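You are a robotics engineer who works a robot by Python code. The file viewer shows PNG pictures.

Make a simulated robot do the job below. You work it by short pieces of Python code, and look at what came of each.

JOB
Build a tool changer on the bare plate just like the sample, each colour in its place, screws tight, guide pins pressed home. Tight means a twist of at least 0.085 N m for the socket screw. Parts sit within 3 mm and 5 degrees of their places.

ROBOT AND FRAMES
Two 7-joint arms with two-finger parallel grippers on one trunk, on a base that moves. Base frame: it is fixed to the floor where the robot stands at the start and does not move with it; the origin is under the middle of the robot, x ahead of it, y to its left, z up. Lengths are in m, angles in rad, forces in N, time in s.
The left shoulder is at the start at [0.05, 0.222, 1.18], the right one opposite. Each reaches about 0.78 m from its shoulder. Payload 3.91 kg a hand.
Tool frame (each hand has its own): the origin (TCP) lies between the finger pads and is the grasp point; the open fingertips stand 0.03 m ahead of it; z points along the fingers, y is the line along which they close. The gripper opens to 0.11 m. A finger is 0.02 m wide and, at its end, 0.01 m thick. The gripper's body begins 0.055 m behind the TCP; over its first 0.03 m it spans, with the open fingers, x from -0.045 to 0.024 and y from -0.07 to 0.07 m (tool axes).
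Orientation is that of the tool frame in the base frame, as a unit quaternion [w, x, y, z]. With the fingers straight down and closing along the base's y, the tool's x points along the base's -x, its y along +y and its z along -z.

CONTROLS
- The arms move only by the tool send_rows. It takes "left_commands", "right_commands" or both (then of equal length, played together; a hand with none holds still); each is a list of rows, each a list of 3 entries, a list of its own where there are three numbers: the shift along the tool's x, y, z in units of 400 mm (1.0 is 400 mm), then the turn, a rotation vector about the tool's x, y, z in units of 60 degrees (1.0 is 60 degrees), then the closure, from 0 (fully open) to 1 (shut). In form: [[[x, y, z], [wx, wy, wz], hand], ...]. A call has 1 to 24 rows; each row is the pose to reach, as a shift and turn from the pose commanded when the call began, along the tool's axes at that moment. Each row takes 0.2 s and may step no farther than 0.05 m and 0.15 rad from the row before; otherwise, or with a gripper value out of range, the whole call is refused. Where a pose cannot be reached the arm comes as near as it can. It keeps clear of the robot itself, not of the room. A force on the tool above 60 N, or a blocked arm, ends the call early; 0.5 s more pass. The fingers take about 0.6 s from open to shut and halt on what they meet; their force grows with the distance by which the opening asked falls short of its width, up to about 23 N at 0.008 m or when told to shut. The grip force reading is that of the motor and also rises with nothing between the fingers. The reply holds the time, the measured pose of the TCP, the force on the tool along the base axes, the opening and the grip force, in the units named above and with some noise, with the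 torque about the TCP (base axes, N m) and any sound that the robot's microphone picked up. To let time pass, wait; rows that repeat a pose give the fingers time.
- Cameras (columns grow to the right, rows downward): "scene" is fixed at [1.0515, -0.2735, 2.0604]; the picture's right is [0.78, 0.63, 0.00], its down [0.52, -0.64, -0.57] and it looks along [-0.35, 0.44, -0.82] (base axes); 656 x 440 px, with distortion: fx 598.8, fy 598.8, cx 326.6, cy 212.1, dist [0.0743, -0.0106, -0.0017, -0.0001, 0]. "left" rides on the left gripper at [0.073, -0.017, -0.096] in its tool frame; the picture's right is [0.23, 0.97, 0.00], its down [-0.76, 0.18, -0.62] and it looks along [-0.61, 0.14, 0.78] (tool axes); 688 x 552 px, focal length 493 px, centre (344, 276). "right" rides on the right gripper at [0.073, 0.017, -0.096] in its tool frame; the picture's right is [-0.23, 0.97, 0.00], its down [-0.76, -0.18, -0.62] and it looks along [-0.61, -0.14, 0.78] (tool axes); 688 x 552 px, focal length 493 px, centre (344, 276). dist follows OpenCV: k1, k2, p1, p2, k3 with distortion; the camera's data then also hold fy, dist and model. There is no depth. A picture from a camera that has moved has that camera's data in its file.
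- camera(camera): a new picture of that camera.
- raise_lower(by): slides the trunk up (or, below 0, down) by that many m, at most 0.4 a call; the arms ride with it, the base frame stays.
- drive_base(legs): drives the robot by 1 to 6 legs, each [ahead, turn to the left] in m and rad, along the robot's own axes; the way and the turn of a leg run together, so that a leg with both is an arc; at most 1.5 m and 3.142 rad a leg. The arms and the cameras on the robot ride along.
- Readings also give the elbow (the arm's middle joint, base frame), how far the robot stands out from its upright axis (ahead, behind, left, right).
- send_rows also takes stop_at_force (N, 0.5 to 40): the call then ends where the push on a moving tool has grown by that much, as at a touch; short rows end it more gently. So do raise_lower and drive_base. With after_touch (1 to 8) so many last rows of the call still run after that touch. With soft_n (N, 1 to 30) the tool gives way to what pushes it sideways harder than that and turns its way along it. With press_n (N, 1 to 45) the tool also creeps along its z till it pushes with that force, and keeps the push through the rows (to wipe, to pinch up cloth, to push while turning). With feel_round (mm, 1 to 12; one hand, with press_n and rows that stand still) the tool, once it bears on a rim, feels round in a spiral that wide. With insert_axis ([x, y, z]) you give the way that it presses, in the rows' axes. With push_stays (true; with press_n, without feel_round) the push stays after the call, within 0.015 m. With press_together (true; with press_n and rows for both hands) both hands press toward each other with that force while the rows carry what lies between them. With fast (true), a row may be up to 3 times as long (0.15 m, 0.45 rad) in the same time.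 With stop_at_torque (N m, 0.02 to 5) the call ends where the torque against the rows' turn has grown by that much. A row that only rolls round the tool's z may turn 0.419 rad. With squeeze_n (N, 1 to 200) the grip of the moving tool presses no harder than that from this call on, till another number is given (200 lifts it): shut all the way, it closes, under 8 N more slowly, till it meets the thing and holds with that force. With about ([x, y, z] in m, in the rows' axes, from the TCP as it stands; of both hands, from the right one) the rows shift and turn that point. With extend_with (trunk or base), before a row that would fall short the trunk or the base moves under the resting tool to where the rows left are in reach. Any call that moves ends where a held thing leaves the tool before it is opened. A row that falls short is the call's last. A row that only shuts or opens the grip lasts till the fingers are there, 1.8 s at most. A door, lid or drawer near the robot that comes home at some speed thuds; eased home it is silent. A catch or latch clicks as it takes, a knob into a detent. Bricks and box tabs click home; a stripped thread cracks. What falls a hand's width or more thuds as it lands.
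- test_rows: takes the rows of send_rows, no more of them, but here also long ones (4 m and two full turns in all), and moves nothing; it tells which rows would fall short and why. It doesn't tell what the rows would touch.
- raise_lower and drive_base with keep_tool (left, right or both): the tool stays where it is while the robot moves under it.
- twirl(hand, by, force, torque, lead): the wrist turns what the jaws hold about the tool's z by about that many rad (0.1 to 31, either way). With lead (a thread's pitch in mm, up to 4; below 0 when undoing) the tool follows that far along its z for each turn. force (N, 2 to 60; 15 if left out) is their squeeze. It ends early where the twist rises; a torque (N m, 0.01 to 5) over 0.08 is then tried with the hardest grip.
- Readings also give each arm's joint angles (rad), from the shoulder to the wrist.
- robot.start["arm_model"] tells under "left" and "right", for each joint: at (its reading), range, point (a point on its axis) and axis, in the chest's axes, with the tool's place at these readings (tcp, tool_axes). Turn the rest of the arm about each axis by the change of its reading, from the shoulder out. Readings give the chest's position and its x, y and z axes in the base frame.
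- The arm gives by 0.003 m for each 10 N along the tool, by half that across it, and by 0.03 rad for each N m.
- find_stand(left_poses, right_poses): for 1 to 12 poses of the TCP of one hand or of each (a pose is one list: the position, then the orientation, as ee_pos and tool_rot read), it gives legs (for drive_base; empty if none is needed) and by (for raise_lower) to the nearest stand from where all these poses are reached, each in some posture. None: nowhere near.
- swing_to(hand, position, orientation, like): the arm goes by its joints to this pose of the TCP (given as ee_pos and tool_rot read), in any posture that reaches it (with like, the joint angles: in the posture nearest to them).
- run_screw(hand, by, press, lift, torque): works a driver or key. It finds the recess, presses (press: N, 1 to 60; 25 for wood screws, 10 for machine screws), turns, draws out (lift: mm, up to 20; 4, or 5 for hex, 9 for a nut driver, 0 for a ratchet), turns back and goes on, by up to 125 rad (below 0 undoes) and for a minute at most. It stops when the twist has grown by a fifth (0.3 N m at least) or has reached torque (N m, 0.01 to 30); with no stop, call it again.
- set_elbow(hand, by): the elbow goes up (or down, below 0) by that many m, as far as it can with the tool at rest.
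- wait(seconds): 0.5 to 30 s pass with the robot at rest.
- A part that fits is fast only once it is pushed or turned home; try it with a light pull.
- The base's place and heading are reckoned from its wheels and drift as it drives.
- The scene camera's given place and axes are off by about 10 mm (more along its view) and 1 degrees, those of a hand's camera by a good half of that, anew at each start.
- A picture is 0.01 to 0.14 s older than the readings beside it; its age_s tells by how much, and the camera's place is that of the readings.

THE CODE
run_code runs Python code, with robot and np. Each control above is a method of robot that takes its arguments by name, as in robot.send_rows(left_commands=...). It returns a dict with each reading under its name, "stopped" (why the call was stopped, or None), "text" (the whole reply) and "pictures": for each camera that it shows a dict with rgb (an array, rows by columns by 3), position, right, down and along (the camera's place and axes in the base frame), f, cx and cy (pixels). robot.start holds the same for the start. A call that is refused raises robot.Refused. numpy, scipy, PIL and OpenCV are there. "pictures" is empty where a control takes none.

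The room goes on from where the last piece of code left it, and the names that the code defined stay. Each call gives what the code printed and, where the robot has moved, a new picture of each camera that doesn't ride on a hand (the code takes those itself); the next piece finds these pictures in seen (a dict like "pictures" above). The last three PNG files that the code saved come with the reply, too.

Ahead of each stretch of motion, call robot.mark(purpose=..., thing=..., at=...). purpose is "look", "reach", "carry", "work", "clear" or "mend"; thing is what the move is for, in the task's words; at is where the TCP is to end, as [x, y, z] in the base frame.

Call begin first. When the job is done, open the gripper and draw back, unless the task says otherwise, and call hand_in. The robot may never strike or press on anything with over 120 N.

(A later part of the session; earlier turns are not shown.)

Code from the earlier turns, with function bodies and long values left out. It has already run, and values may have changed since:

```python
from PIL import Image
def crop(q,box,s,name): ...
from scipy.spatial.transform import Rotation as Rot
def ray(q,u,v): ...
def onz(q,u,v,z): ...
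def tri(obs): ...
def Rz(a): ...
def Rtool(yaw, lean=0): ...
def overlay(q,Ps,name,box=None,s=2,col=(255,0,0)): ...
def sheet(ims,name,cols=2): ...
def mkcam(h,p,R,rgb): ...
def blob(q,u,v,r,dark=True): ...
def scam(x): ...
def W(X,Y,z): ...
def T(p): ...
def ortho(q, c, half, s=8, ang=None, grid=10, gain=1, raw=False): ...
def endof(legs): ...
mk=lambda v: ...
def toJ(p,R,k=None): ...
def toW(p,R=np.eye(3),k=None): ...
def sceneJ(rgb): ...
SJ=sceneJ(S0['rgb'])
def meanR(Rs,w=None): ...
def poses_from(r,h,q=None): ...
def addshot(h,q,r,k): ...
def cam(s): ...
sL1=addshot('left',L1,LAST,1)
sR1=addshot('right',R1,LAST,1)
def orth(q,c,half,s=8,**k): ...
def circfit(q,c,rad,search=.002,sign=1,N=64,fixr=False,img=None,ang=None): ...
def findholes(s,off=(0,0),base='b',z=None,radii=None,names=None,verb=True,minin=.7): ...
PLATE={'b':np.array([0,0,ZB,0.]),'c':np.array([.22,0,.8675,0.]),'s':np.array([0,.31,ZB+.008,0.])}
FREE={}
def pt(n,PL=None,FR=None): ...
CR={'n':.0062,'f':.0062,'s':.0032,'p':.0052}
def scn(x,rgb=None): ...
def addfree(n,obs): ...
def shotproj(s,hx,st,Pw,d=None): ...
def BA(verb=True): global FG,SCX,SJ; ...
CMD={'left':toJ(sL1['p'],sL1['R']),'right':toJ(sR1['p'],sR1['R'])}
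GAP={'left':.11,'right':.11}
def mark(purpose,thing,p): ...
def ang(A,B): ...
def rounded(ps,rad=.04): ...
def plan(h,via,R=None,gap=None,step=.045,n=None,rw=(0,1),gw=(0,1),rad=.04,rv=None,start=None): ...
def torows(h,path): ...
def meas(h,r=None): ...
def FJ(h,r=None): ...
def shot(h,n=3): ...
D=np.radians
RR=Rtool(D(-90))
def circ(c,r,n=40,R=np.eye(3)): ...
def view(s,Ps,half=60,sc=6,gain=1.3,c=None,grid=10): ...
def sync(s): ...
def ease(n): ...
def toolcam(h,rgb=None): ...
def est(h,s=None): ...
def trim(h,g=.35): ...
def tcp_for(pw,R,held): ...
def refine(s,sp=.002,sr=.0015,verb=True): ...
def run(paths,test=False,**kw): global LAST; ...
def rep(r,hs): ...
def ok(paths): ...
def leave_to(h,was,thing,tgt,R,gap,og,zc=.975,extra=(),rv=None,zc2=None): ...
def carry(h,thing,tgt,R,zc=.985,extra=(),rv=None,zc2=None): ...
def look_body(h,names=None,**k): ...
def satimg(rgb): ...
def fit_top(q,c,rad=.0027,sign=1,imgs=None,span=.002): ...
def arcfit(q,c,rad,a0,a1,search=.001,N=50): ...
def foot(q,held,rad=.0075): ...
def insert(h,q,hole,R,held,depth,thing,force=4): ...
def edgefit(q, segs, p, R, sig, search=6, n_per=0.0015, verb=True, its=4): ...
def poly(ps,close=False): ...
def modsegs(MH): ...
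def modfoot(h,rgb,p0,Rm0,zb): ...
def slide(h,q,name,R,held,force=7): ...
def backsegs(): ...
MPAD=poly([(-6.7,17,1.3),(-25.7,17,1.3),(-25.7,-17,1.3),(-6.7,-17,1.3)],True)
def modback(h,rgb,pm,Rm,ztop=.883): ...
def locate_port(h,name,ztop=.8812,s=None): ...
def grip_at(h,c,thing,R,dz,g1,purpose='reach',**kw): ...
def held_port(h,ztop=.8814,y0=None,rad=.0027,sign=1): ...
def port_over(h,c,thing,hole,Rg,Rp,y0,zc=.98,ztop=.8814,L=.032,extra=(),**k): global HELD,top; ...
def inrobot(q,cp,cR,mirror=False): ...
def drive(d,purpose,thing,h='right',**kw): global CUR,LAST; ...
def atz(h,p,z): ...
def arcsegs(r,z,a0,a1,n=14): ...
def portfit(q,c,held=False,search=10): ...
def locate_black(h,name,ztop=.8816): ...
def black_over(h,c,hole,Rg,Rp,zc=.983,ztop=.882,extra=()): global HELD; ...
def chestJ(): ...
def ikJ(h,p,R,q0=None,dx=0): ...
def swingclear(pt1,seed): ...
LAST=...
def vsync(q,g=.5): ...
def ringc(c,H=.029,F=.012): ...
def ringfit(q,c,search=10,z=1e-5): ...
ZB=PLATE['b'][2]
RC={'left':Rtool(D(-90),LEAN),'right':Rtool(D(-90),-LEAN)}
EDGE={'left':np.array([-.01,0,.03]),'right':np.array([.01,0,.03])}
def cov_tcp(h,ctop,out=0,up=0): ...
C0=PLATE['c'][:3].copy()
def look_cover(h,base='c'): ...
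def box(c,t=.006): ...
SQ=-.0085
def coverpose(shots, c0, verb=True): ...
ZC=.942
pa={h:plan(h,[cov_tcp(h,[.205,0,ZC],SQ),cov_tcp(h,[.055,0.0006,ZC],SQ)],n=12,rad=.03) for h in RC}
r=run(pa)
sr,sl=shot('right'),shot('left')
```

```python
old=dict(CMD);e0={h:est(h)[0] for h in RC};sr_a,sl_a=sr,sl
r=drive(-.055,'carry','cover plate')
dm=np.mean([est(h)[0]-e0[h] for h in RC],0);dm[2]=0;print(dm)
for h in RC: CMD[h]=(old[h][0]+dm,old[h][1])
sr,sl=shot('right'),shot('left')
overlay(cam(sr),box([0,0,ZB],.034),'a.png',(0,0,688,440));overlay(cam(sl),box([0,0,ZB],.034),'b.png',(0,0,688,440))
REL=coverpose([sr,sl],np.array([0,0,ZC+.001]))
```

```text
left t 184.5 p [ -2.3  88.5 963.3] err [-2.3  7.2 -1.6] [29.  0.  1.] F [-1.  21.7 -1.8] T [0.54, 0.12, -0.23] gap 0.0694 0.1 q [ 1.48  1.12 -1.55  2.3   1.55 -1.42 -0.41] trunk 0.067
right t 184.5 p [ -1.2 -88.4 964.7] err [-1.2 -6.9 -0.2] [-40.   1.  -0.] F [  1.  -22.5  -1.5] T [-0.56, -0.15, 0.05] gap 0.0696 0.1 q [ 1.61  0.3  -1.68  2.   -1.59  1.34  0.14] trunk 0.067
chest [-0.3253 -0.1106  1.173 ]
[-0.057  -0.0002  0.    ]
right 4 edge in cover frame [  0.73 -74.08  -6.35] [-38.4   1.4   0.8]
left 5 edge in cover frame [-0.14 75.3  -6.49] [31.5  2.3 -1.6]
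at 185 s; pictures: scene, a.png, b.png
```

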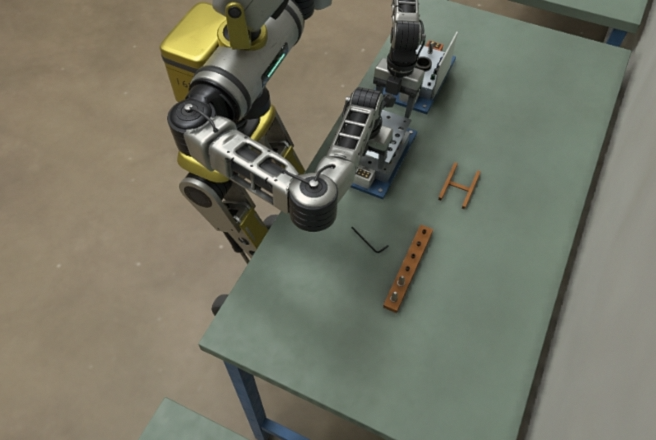

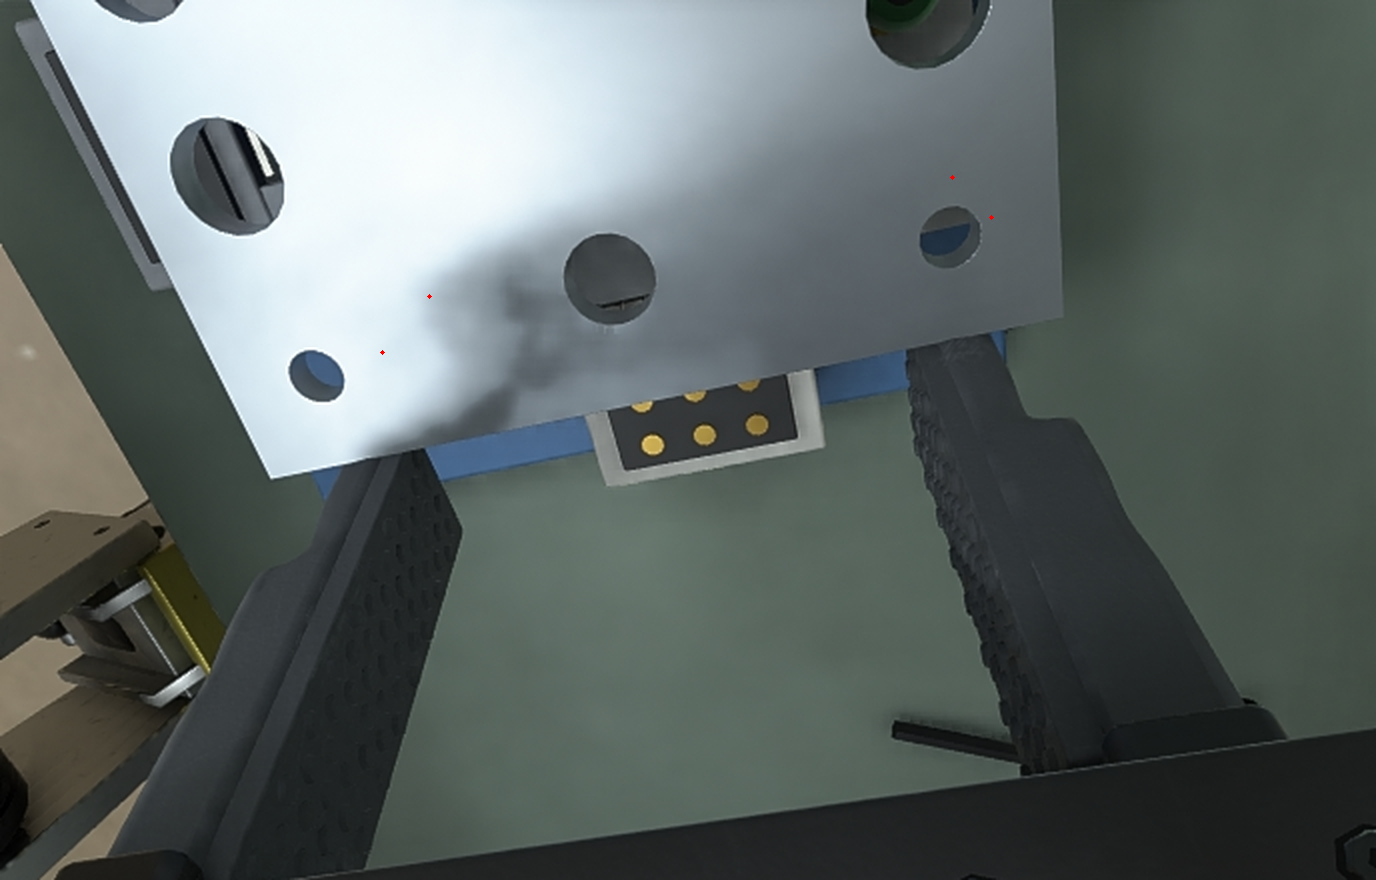

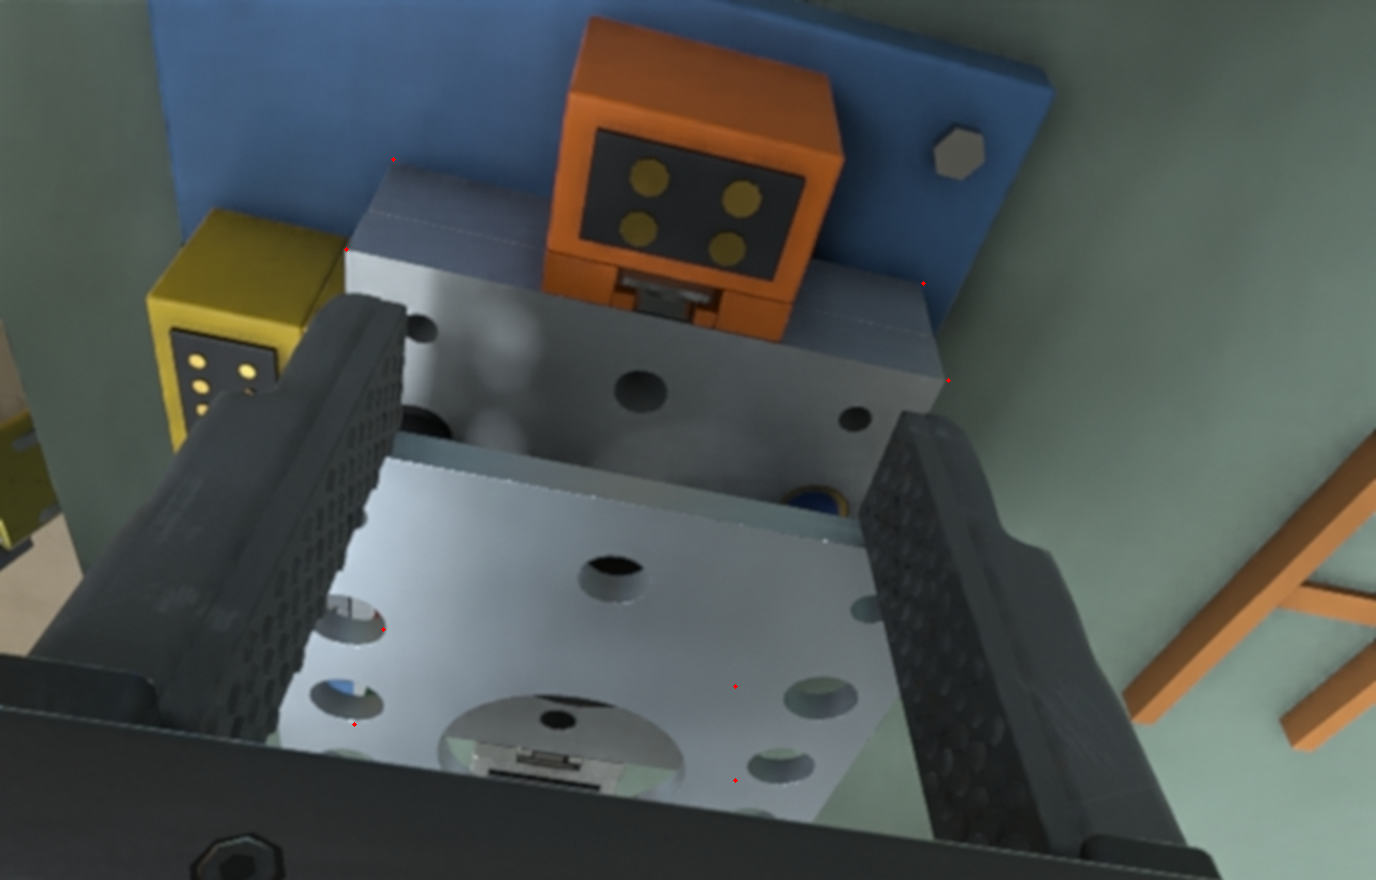

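```python
def cover_now(sr,sl,zc):
    REL=coverpose([sr,sl],np.array([0,0,zc]),False)
    findholes(sl,names=['snl','pl','sfl','pr'],verb=False);ql=refine(sl)
    Rc=ql['R']@REL['left'][1].T;cl=ql['p']-Rc@REL['left'][0]
    print('left: centre',(cl-[0,0,ZB+.006])*1e3,Rot.from_matrix(Rc).as_rotvec()*1e3,'left end',(cl+Rc@[0,.06,0]-[0,.06,ZB+.006])*1e3)
    qr=cam(sr);a,b,M=edgefit(qr,[MPAD[1]]+poly([(-19,17,1.3),(-25.7,17,1.3)])+poly([(-19,-17,1.3),(-25.7,-17,1.3)]),np.array([0,-.081,ZB]),Rz(D(90)),[.003,.003,1e-5,1e-5,1e-5,.01],search=5)
    Rc=qr['R']@REL['right'][1].T;cr=qr['p']-Rc@REL['right'][0]
    print('right end by arm',(cr+Rc@[0,-.06,0]-[0,-.06,ZB+.006])*1e3,Rot.from_matrix(Rc).as_rotvec()*1e3)
    return cl
cl=cover_now(sr,sl,ZC+.001)
```

```text
refine 4 [ 0.12  0.74  0.85  1.06 -0.25 -0.38] px 0.06 vs cmd [ 0.36  6.98 -0.58] [31.5 -1.2  0.2]
left: centre [-1.3989 -0.5749 42.2967] [-0.0116 -3.5416  1.7723] left end [-1.5053 -0.575  42.2959]
edgefit [-0.26 -0.92  0.   -0.   -0.   -4.38] inl 1.0
right end by arm [-2.0806 -0.8854 42.3125] [-1.1389 -0.7849 -0.6817]
at 185 s; pictures: none, as the robot has not moved
```

```python
def both(ds): return {h:[(CMD[h][0]+np.array(d)*1e-3,CMD[h][1],GAP[h]) for d in ds] for h in RC}
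mark('carry','cover plate',cov_tcp('right',[0,0,ZB+.006]))
r=run(both([(.8,.3,-5),(1.6,.5,-13),(1.6,.5,-18.5),(1.6,.5,-19.5)]))
sr,sl=shot('right'),shot('left');cl=cover_now(sr,sl,ZB+.006+.023)
sheet([Image.fromarray(sr['rgb']),Image.fromarray(sl['rgb'])],'a.png')
```

```text
left t 185.6 p [  0.5  88.7 944.5] err [ 0.9  6.4 -0.9] [32. -0.  1.] F [-1.  21.4 -1.1] T [0.56, 0.14, -0.25] gap 0.0694 0.0 q [ 1.43  1.11 -1.57  2.28  1.49 -1.39 -0.42] trunk 0.067
right t 185.6 p [  0.1 -87.1 945.9] err [ 0.5 -6.5  0.5] [-40.   1.  -0.] F [  0.9 -22.3  -1.5] T [-0.55, -0.15, 0.1] gap 0.0696 0.2 q [ 1.58  0.3  -1.71  1.98 -1.64  1.31  0.14] trunk 0.067
refine 1 [ 0.44  0.46 -0.21  0.02 -0.01  0.02] px 0.0 vs cmd [ 1.28  7.14 -1.06] [32.5 -0.1 -0.1]
left: centre [ 1.0506  0.0671 22.3556] [-0.9825 -0.3162 -0.7691] left end [ 1.0968  0.067  22.2967]
edgefit [-0.4  -0.88  0.   -0.   -0.   -5.22] inl 1.0
right end by arm [-0.0892  0.2384 22.74  ] [-1.0862 -2.0103 -0.3635]
at 186 s; pictures: scene, a.png
```

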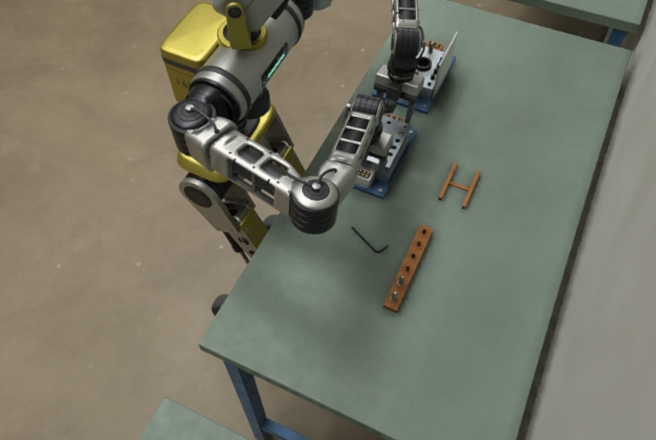

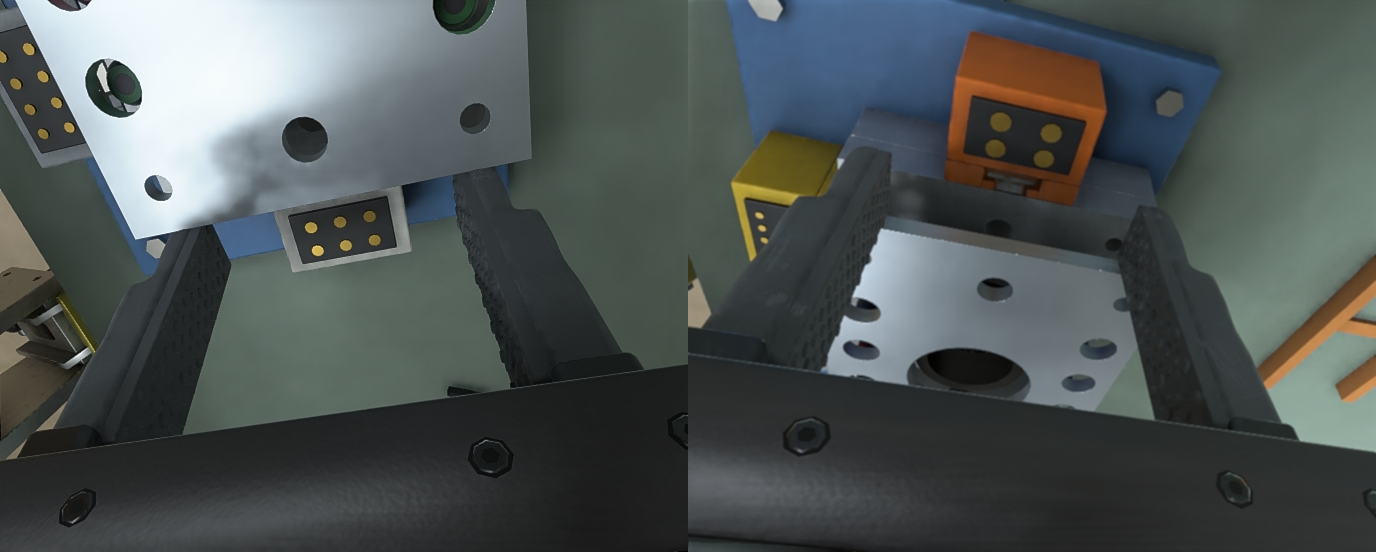

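```python
sr['obs']={};sl['obs']={};old=dict(CMD)
pa=both([(-.6,-.3,-z) for z in (1.5,4,7,11,15,19,22,24)]);r=run(pa,stop_at_force=7)
sr,sl=shot('right'),shot('left')
sheet([Image.fromarray(sr['rgb']),Image.fromarray(sl['rgb'])],'a.png')
```

```text
left t 187.9 p [ -0.6  88.  924.7] err [0.4 6.  3.3] [32. -0. -1.] F [-0.5  2.8 -0.5] T [0.04, 0.01, -0.05] gap 0.0694 0.1 q [ 1.38  1.1  -1.6   2.27  1.44 -1.35 -0.42] trunk 0.067
right t 187.9 p [ -1.1 -89.5 922. ] err [-0.1 -8.6  0.6] [-42.   0.  -3.] F [-0.1 -0.6  1. ] T [-0.05, -0.02, 0.0] gap 0.0695 0.0 q [ 1.54  0.29 -1.75  1.97 -1.7   1.28  0.14] trunk 0.067
  stopped: stopped in row 8 (left hand): the force on the tool changed by as much as was asked; the commanded pose now lies on the row's line, as far along as the tool got []
at 188 s; pictures: scene, a.png
```

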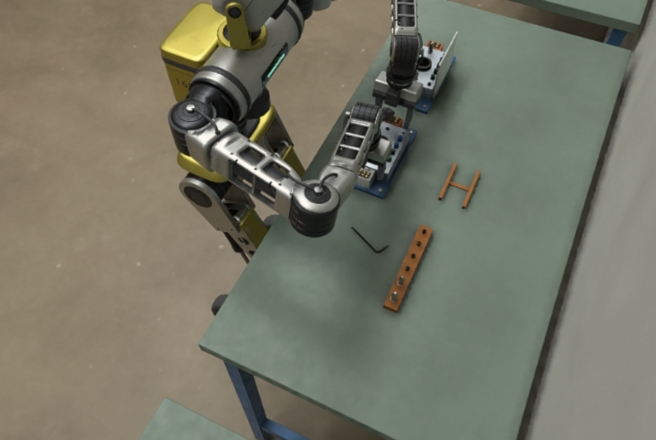

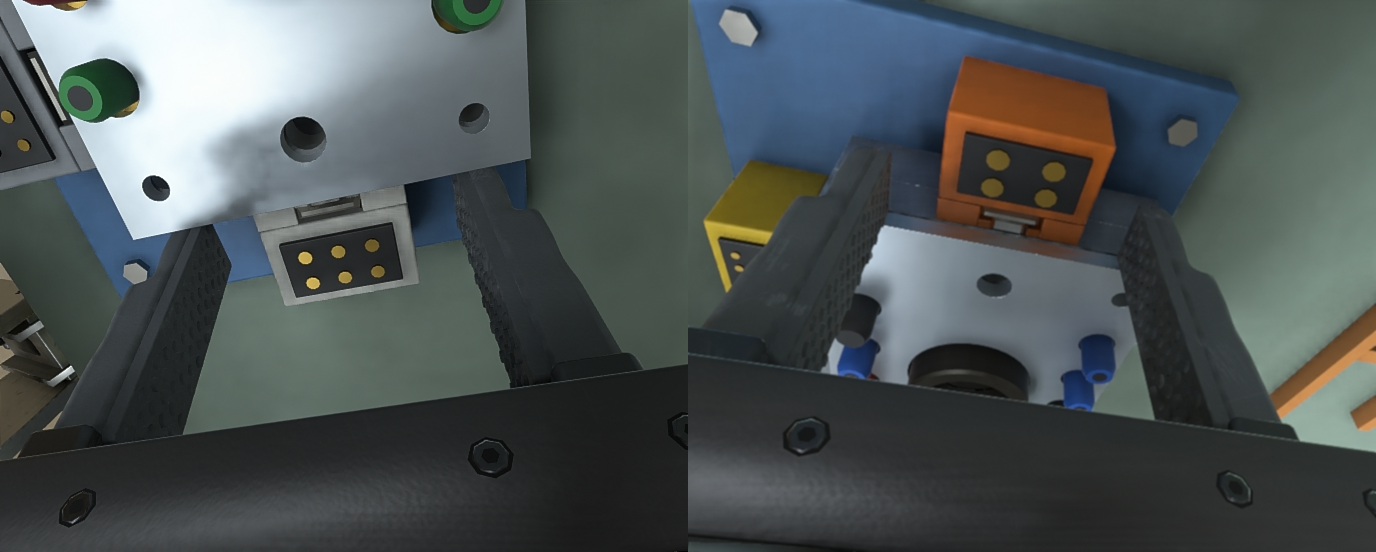

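```python
for n,(u,v) in {'pinA':(402,276.6),'pinB':(394.6,292.2)}.items():
    o,d=ray(SJ,u,v);FREE[n]=o+d*(.1902-o[0])/d[0];print(n,FREE[n])
print(onz(refine(sR1,verb=False),176,261,.865),[FREE['scr%d'%i] for i in range(4)])
tgt=np.array([.1902,-.3225,.935]);pr0,Rr0=CMD['right'];pl0,Rl0=CMD['left']
RPK=Rtool(D(-138),.42);pk=np.array([.175,.235,1.01])
pr=[(pr0+[0,-.005,.001],Rr0,.07)]+plan('right',[pr0+[0,-.02,.045],np.r_[tgt[:2],.965],tgt],RR,.03,n=14,rw=(.1,.8),gw=(.3,.7),start=(pr0+[0,-.005,.001],Rr0,.07),rad=.03)
pl=[(pl0+[0,.005,.001],Rl0,.07)]+plan('left',[pl0+[.01,.015,.06],[.14,.15,1.0],pk],RPK,.11,n=14,rw=(.3,1),gw=(.3,.9),start=(pl0+[0,.005,.001],Rl0,.07),rad=.04)
ok({'right':pr,'left':pl});mark('clear','cover plate',pr[2][0]);r=run({'right':pr[:1],'left':pl[:1]});mark('reach','guide pin',tgt);r=run({'right':pr[1:],'left':pl[1:]})
s=shot('right');sl=shot('left');crop(s,(0,0,688,440),2,'a.png');crop(sl,(0,0,688,440),2,'b.png')
```

```text
pinA [ 0.1902 -0.3239  0.9013]
pinB [ 0.1902 -0.3691  0.9085]
[ 0.1911 -0.325   0.865 ] [array([ 0.1901, -0.1751,  0.8718]), array([ 0.1902, -0.2113,  0.8718]), array([ 0.1901, -0.2473,  0.8719]), array([ 0.19  , -0.2833,  0.8721])]
every row is in reach
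right t 188.5 p [  0.2 -93.8 924.2] err [ 0.6 -0.4  1.4] [5. 1. 0.] F [-0.   0.3 -0.6] T [0.01, 0.01, -0.01] gap 0.0695 0.1 q [ 1.54  0.31 -1.75  1.99 -1.7   1.28  0.14] trunk 0.067
left t 188.5 p [ -0.1  93.2 925.1] err [ 0.7 -0.  -0.2] [-6.  0.  1.] F [-0.7  0.8 -0.3] T [-0.02, -0.01, -0.02] gap 0.0694 0.1 q [ 1.38  1.12 -1.6   2.26  1.44 -1.34 -0.44] trunk 0.067
right t 191.6 p [ 189.5 -324.2  933.7] err [-0.7 -1.7 -1.3] [3. 5. 1.] F [ 0.5  0.4 -0.2] T [0.0, 0.02, 0.01] gap 0.0302 0.1 q [ 1.58  0.7  -1.74  1.44 -1.54  1.41 -0.82] trunk 0.067
left t 191.6 p [ 174.9  234.9 1010. ] err [-0.1 -0.1  0. ] [-5. -2. -3.] F [ 0.4 -0.4  0.7] T [-0.01, -0.02, 0.03] gap 0.11 0.0 q [ 1.53  0.77 -1.44  0.92  1.83 -1.9  -2.21] trunk 0.067
at 192 s; pictures: scene, a.png, b.png
```

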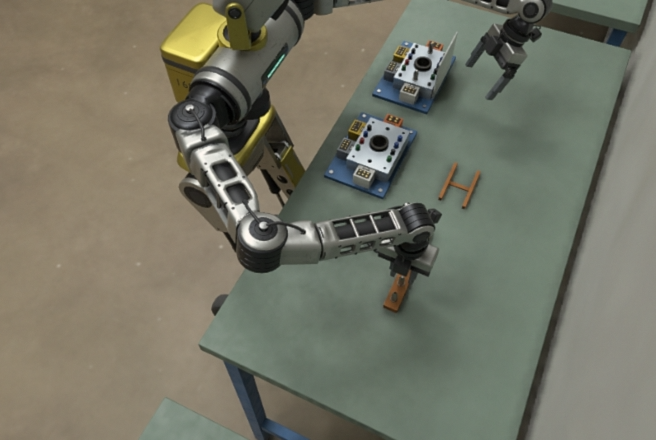

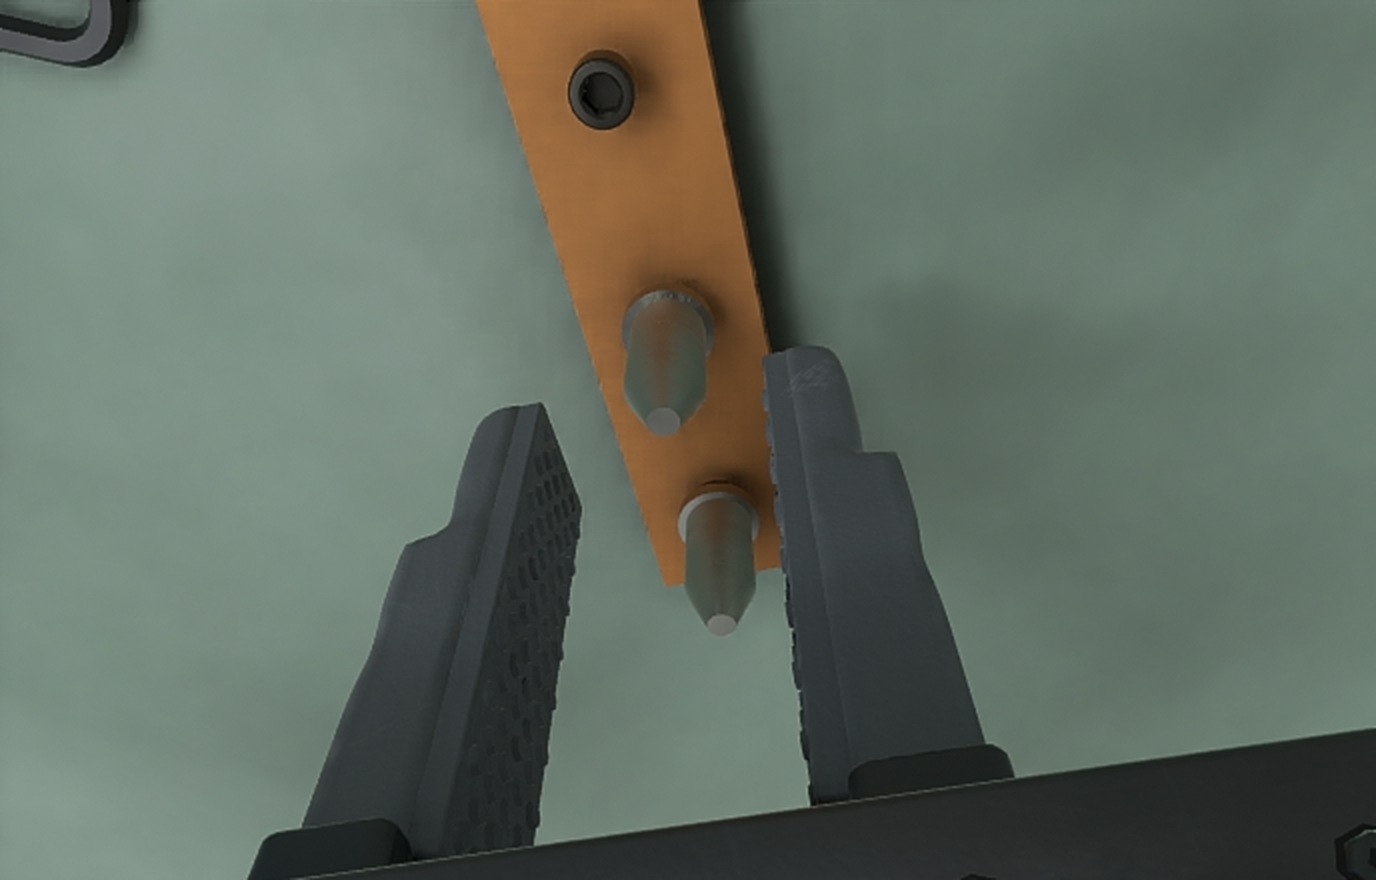

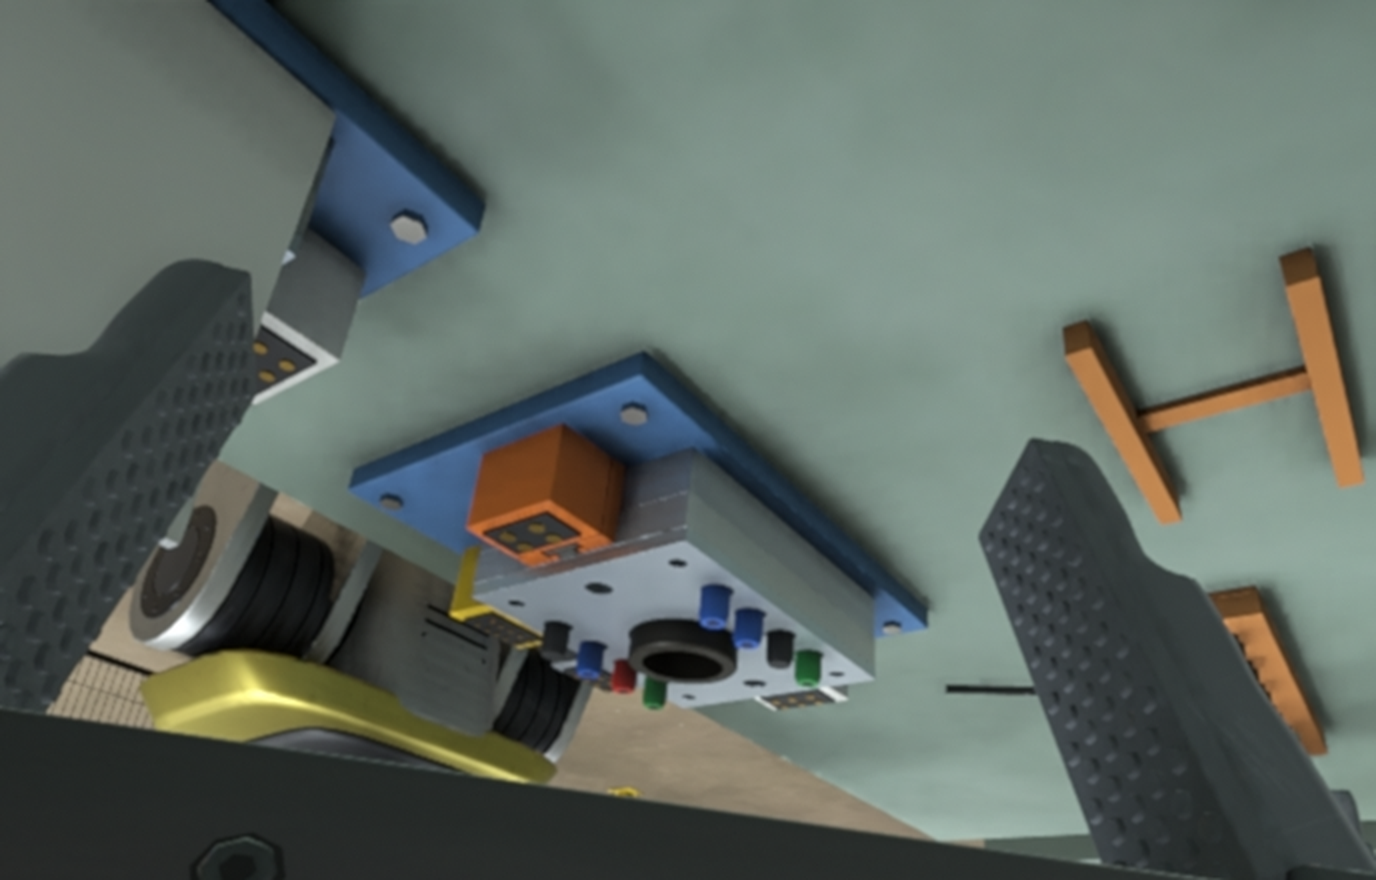

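```python
trim('right',.5);q=mkcam('right',*CMD['right'],s['rgb']);sp=s
f=circfit(q,onz(q,300.5,47,.872),.0042,.001);print('screw',f)
qs=[(q,332,210.5),(SJ,402,276.6)];print(tri(qs),tri([(q,361,312.5),(SJ,394.6,292.2)]))
print(tri([(q,333,292.5),(SJ,383.3,305.7)]))
def pinc(c,H=.028): return [circ(c,.0022),circ(c-[0,0,.009],.0065),circ(c-[0,0,H-.002],.008),circ(c-[0,0,H],.008)]
cA=onz(q,332,210.5,.894);cB=onz(q,361,312.5,.894);print(cA,cB)
sheet([view(q,pinc(cA),50,7,1.5),view(q,pinc(cB),50,7,1.5),view(q,[circ(f[0],.0042)],30,10,2),view(SJ,pinc(cA)+pinc(cB),20,16,1.3)],'a.png')
```

```text
screw (array([ 0.1893, -0.283 ,  0.872 ]), np.float64(0.005002160535491284), np.float64(0.921875))
(array([ 0.1898, -0.3231,  0.8997]), [np.float64(0.0002081691737200309), np.float64(0.000208169173720033)]) (array([ 0.1895, -0.3651,  0.9004]), [np.float64(9.817300405554466e-05), np.float64(9.817300405555668e-05)])
(array([ 0.1744, -0.3865,  0.8612]), [np.float64(0.001009306745318755), np.float64(0.0010093067453187865)])
[ 0.1887 -0.3264  0.894 ] [ 0.1885 -0.371   0.894 ]
at 192 s; pictures: a.png
```

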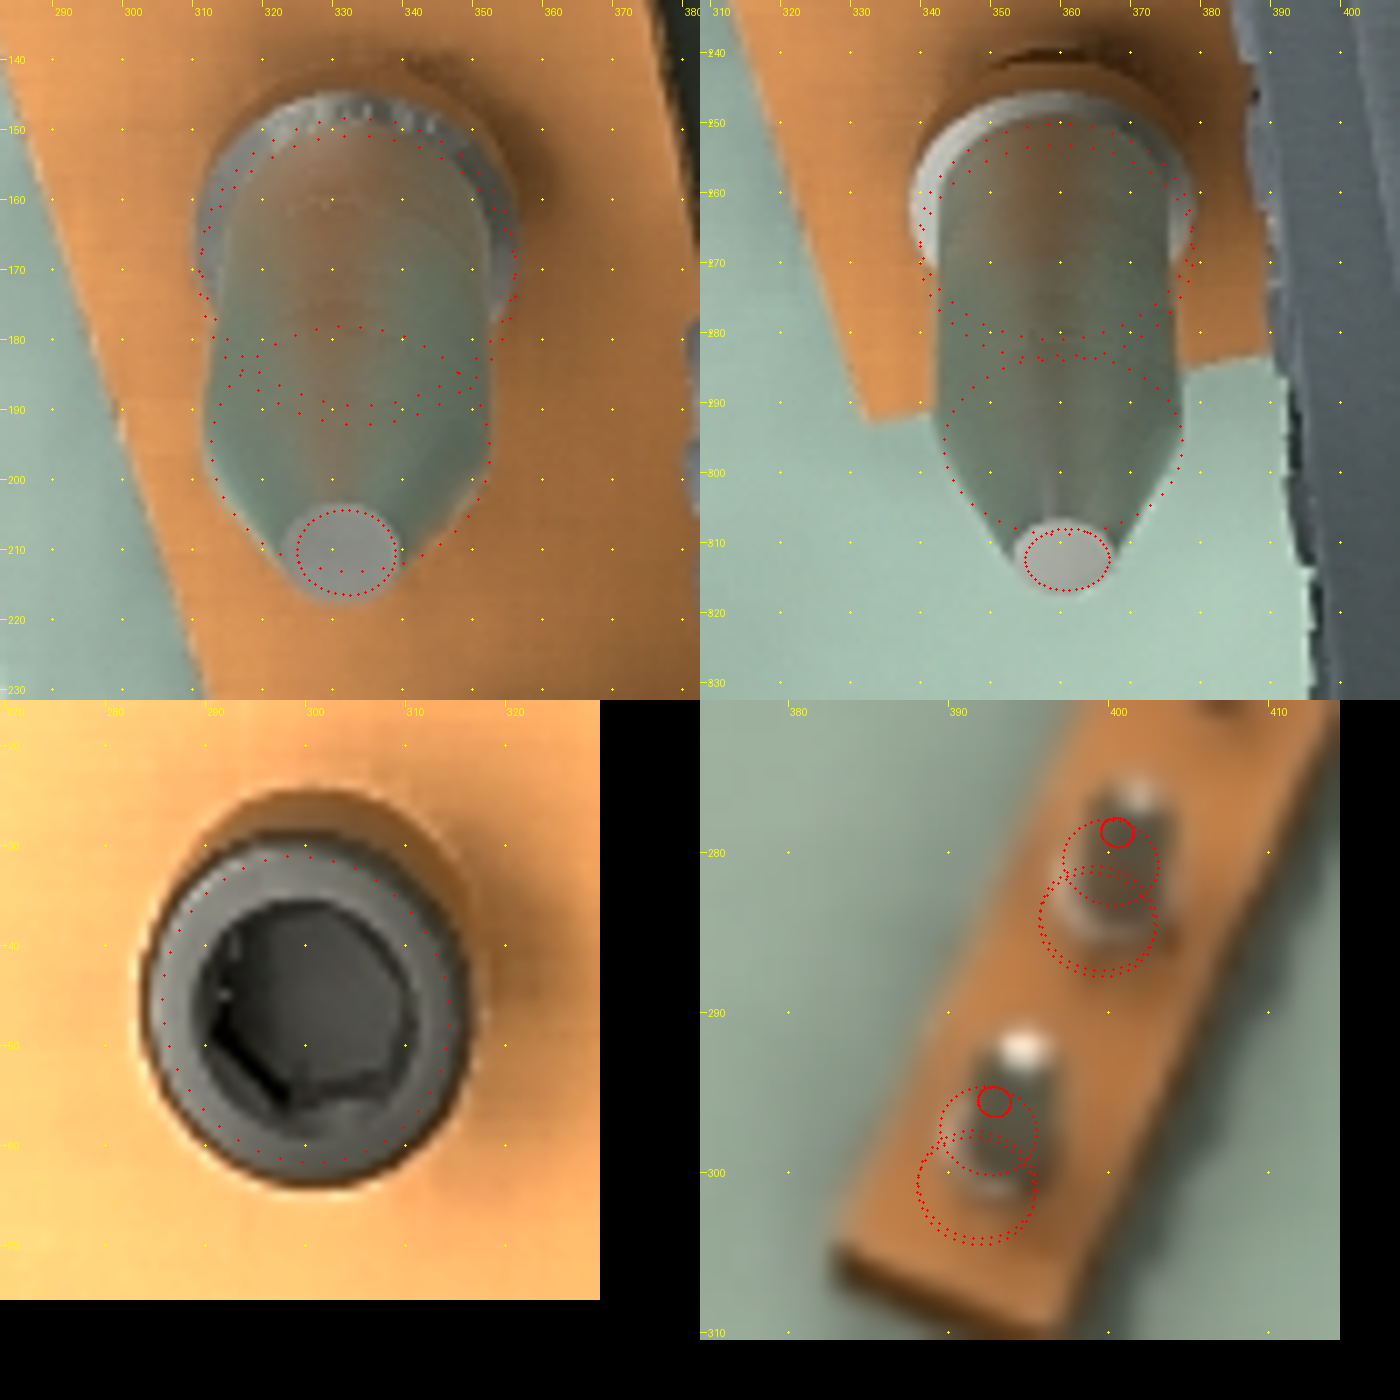

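```python
def pinc(c,H=.032): return [circ(c,.0024),circ(c-[0,0,.010],.0065),circ(c-[0,0,H-.003],.008),circ(c-[0,0,H],.008)]
cA=circfit(q,onz(q,331.5,210.5,.900),.0024,.0008,sign=-1,img=satimg(q['rgb']))[0];cB=circfit(q,onz(q,360.5,312.3,.900),.0024,.0008,sign=-1)[0];print(cA,cB)
sheet([view(q,pinc(cA),50,7,1.5),view(q,pinc(cB),50,7,1.5),view(refine(sR1,verb=False),pinc(cA),30,10,1.5),view(SJ,pinc(cA)+pinc(cB),20,16,1.3)],'a.png')
qs=cam(sL1);print('sample pin tops',tri([(qs,210,72),(SJ,416.3,70)]),tri([(qs,415.5,120),(SJ,431.6,42.4)]))
```

```text
Traceback (most recent call last):
  File "code83", line 3, in <module>
    cA=circfit(q,onz(q,331.5,210.5,.900),.0024,.0008,sign=-1,img=satimg(q['rgb']))[0];cB=circfit(q,onz(q,360.5,312.3,.900),.0024,.0008,sign=-1)[0];print(cA,cB)
       ~~~~~~~~~~~~~~~~~~~~~~~~~~~~~~~~~~~~~~~~~~~~~~~~~~~~~~~~~~~~~~~~~~~~~~~~~~~^^^
TypeError: 'NoneType' object is not subscriptable
at 192 s; pictures: none, as the robot has not moved
```

```python
cA=onz(q,331.6,210.5,.900);cB=onz(q,360.6,312.1,.900);print(cA,cB)
sheet([view(q,pinc(cA),50,7,1.5),view(q,pinc(cB),50,7,1.5),view(refine(sR1,verb=False),pinc(cA),30,10,1.5),view(SJ,pinc(cA)+pinc(cB),20,16,1.3)],'a.png')
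qs=cam(sL1);print('sample pin tops',tri([(qs,210,72),(SJ,416.3,70)]),tri([(qs,415.5,120),(SJ,431.6,42.4)]))
```

```text
[ 0.1896 -0.3229  0.9   ] [ 0.1895 -0.3653  0.9   ]
sample pin tops (array([0.0003, 0.2524, 0.9313]), [np.float64(0.0004622243106990856), np.float64(0.0004622243106991308)]) (array([-0.0006,  0.3701,  0.9304]), [np.float64(0.0013868350664367193), np.float64(0.0013868350664367672)])
at 192 s; pictures: a.png
```

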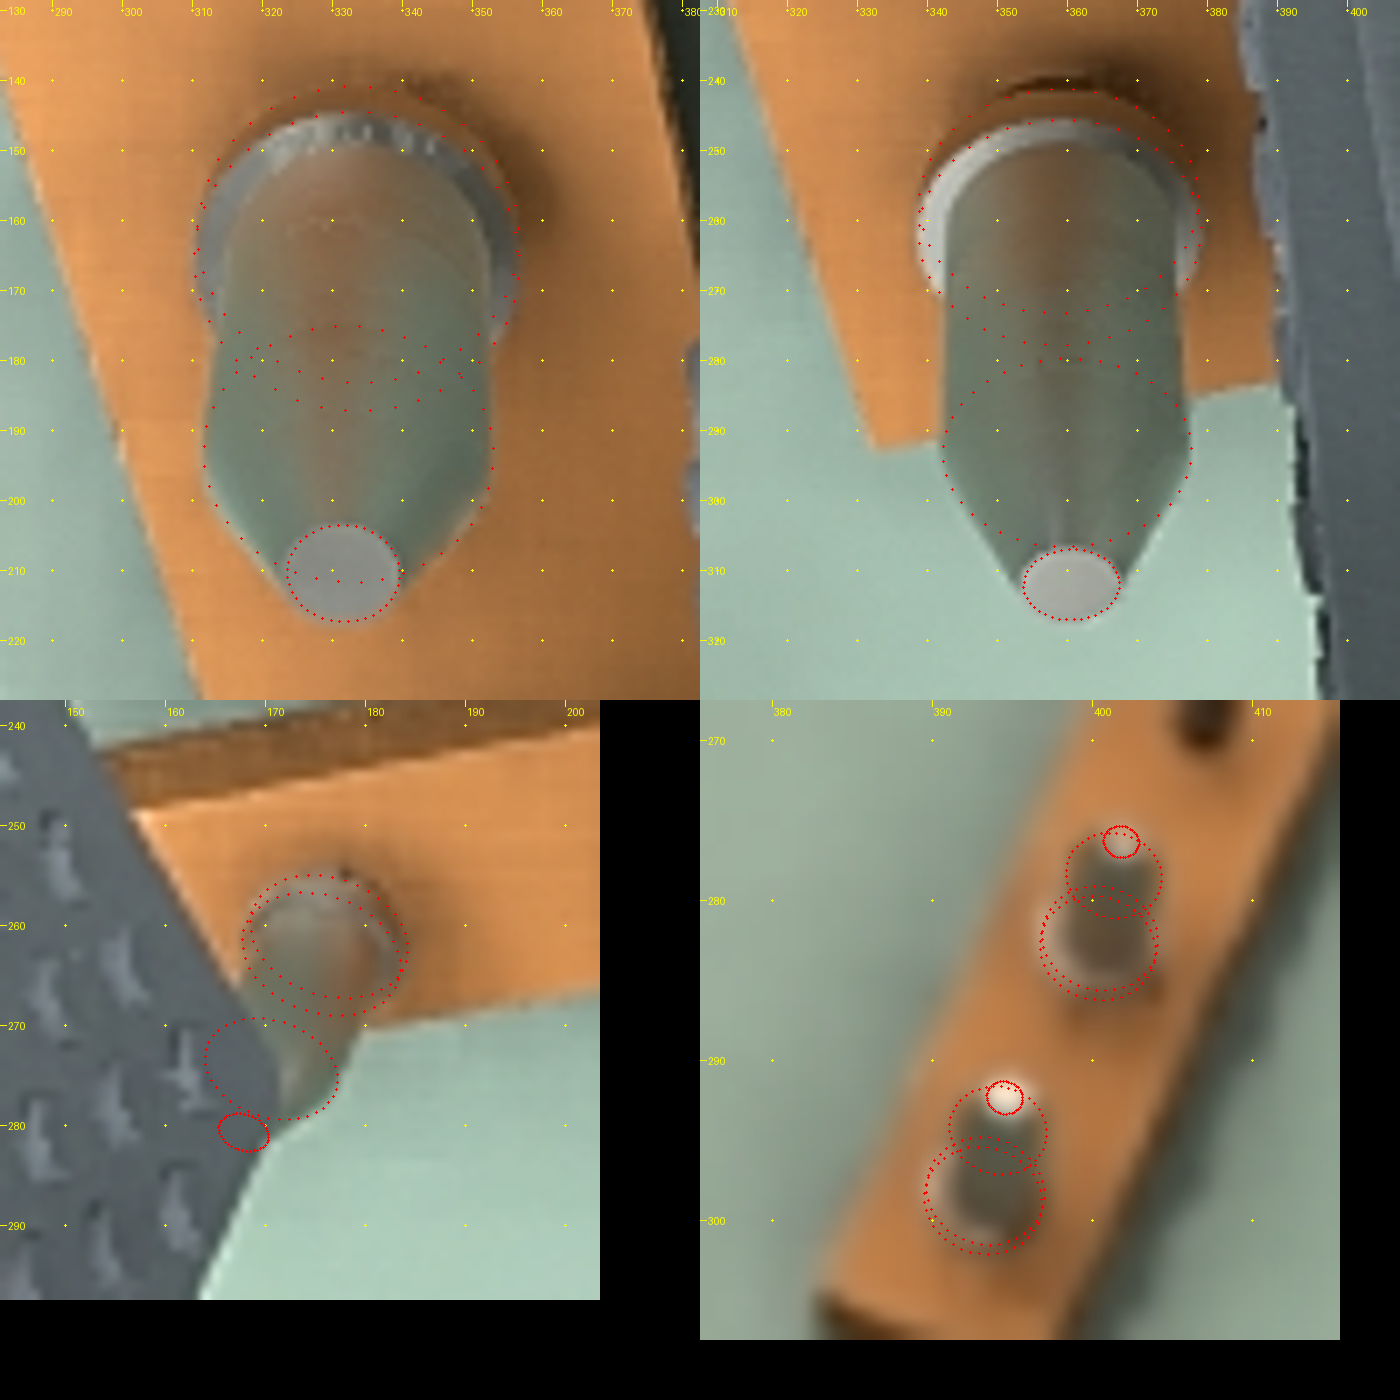

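```python
r=grip_at('right',cA,'guide pin',RR,.0025,.022);assert abs(LAST['right_finger_gap']-.012)<.0015
s=shot('right');p,R=CMD['right'];q=mkcam('right',p,R,s['rgb']);view(q,pinc(cA),70,5,1.5).save('b.png');zt=p[2]-.900;print(zt)
PLATE.pop('t',None);PLATE['k']=np.array([0,0,ZB+.006,0.]);ZK=ZB+.006
HELD=np.array([0,0,zt+.048])
r=carry('right','guide pin',tcp_for([0,.058,ZK+.007],RR,HELD),RR,zc=.985)
def look_top(h,names):
    s=shot(h);d=findholes(s,base='k',radii=CR,names=names,verb=False,minin=.55)
    if len(d): s['obs']={};findholes(s,np.median(d,0)*1e-3,base='k',radii=CR,names=names,verb=False,minin=.7)
    print(list(s['obs']));return s,(refine(s) if s['obs'] else cam(s))
CR={'n':.0065,'f':.0065,'s':.0034,'p':.0054}
s,q=look_top('right',['snl','sfl','snr','sfr','pr'])
overlay(q,np.vstack([circ(pt('k:pl'),.0054,16),circ(q['p']+q['R']@HELD,.005,16)]),'a.png',(0,0,688,440))
```

```text
right t 193.2 p [ 189.4 -323.9  903.7] err [-0.1 -1.   1.2] [-2.  3.  1.] F [-1.1  0.   2.2] T [-0.04, 0.02, -0.05] gap 0.0116 22.9 q [ 1.52  0.68 -1.76  1.42 -1.58  1.36 -0.81] trunk 0.067
0.0026358324438567893
every row is in reach
right t 196.7 p [  2.9  57.1 958.6] err [ 2.9 -0.9  0.8] [-2. -1.  1.] F [-0.   0.4 -0.5] T [0.02, 0.01, 0.02] gap 0.0116 22.9 q [ 1.62 -0.28 -1.7   1.37 -1.5   1.44  0.08] trunk 0.067
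['k:snl', 'k:sfr', 'k:sfl']
refine 3 [0.44 1.76 0.01 0.04 0.27 1.15] px 0.02 vs cmd [3.39 0.94 0.77] [-1.  -1.   2.1]
at 197 s; pictures: scene, b.png, a.png
```

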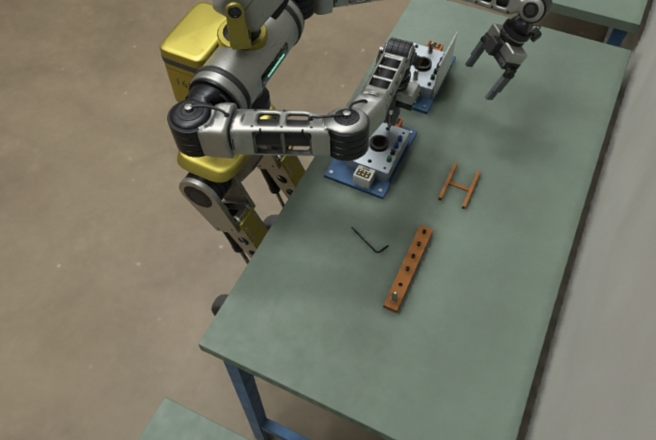

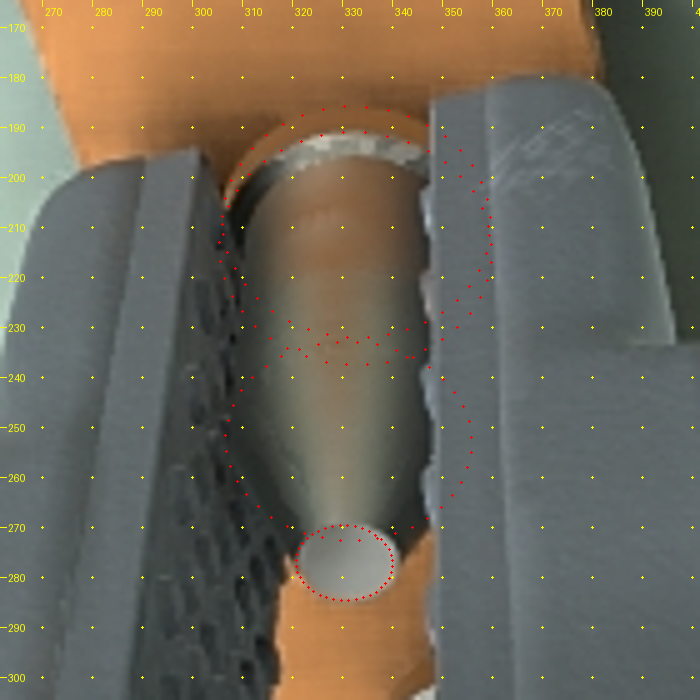

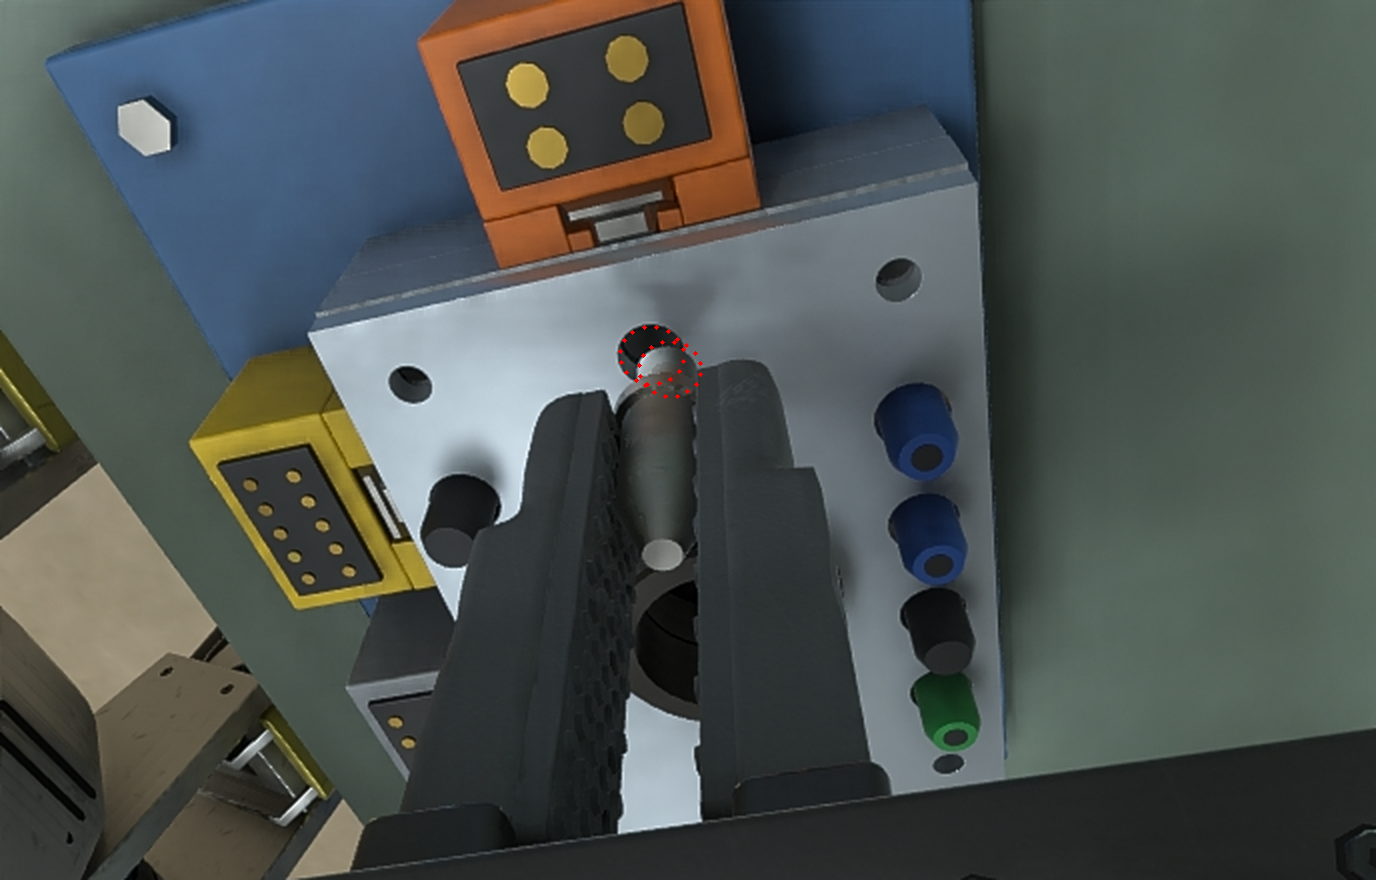

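```python
tc=toolcam('right',s['rgb']);top=onz(tc,331,277,zt);print(top)
up=lambda L:[c*[1,1,1] for c in L]
Ps=[circ(top,.0024),circ(top+[0,0,.029],.008),circ(top+[0,0,.032],.008),circ(top+[0,0,.046],.0048)]
a,b,M=edgefit(q,poly([(-55,75,0),(-55,75,-30)])+poly([(55,75,0),(55,75,-30)]),np.array([0,0,ZB]),np.eye(3),[.002,.002,1e-5,1e-5,1e-5,1e-3],search=4);print(a)
sheet([view(tc,Ps,40,9,1.2,c=(331,195)),view(q,[box([0,0,ZK]),M],30,12,1.2,c=(470,90)),view(q,[box([0,0,ZK]),M],30,12,1.2,c=(175,160)),view(q,[circ(pt('b:sfl'),.0031),circ(pt('k:sfl'),.0034)],20,18,1.2,c=(449,139))],'a.png')
```

```text
[ 0.0001 -0.      0.0026]
edgefit [ 0.12  0.81 -0.   -0.    0.   -0.01] inl 0.98
[0.0001 0.0008 0.8942]
at 197 s; pictures: a.png
```

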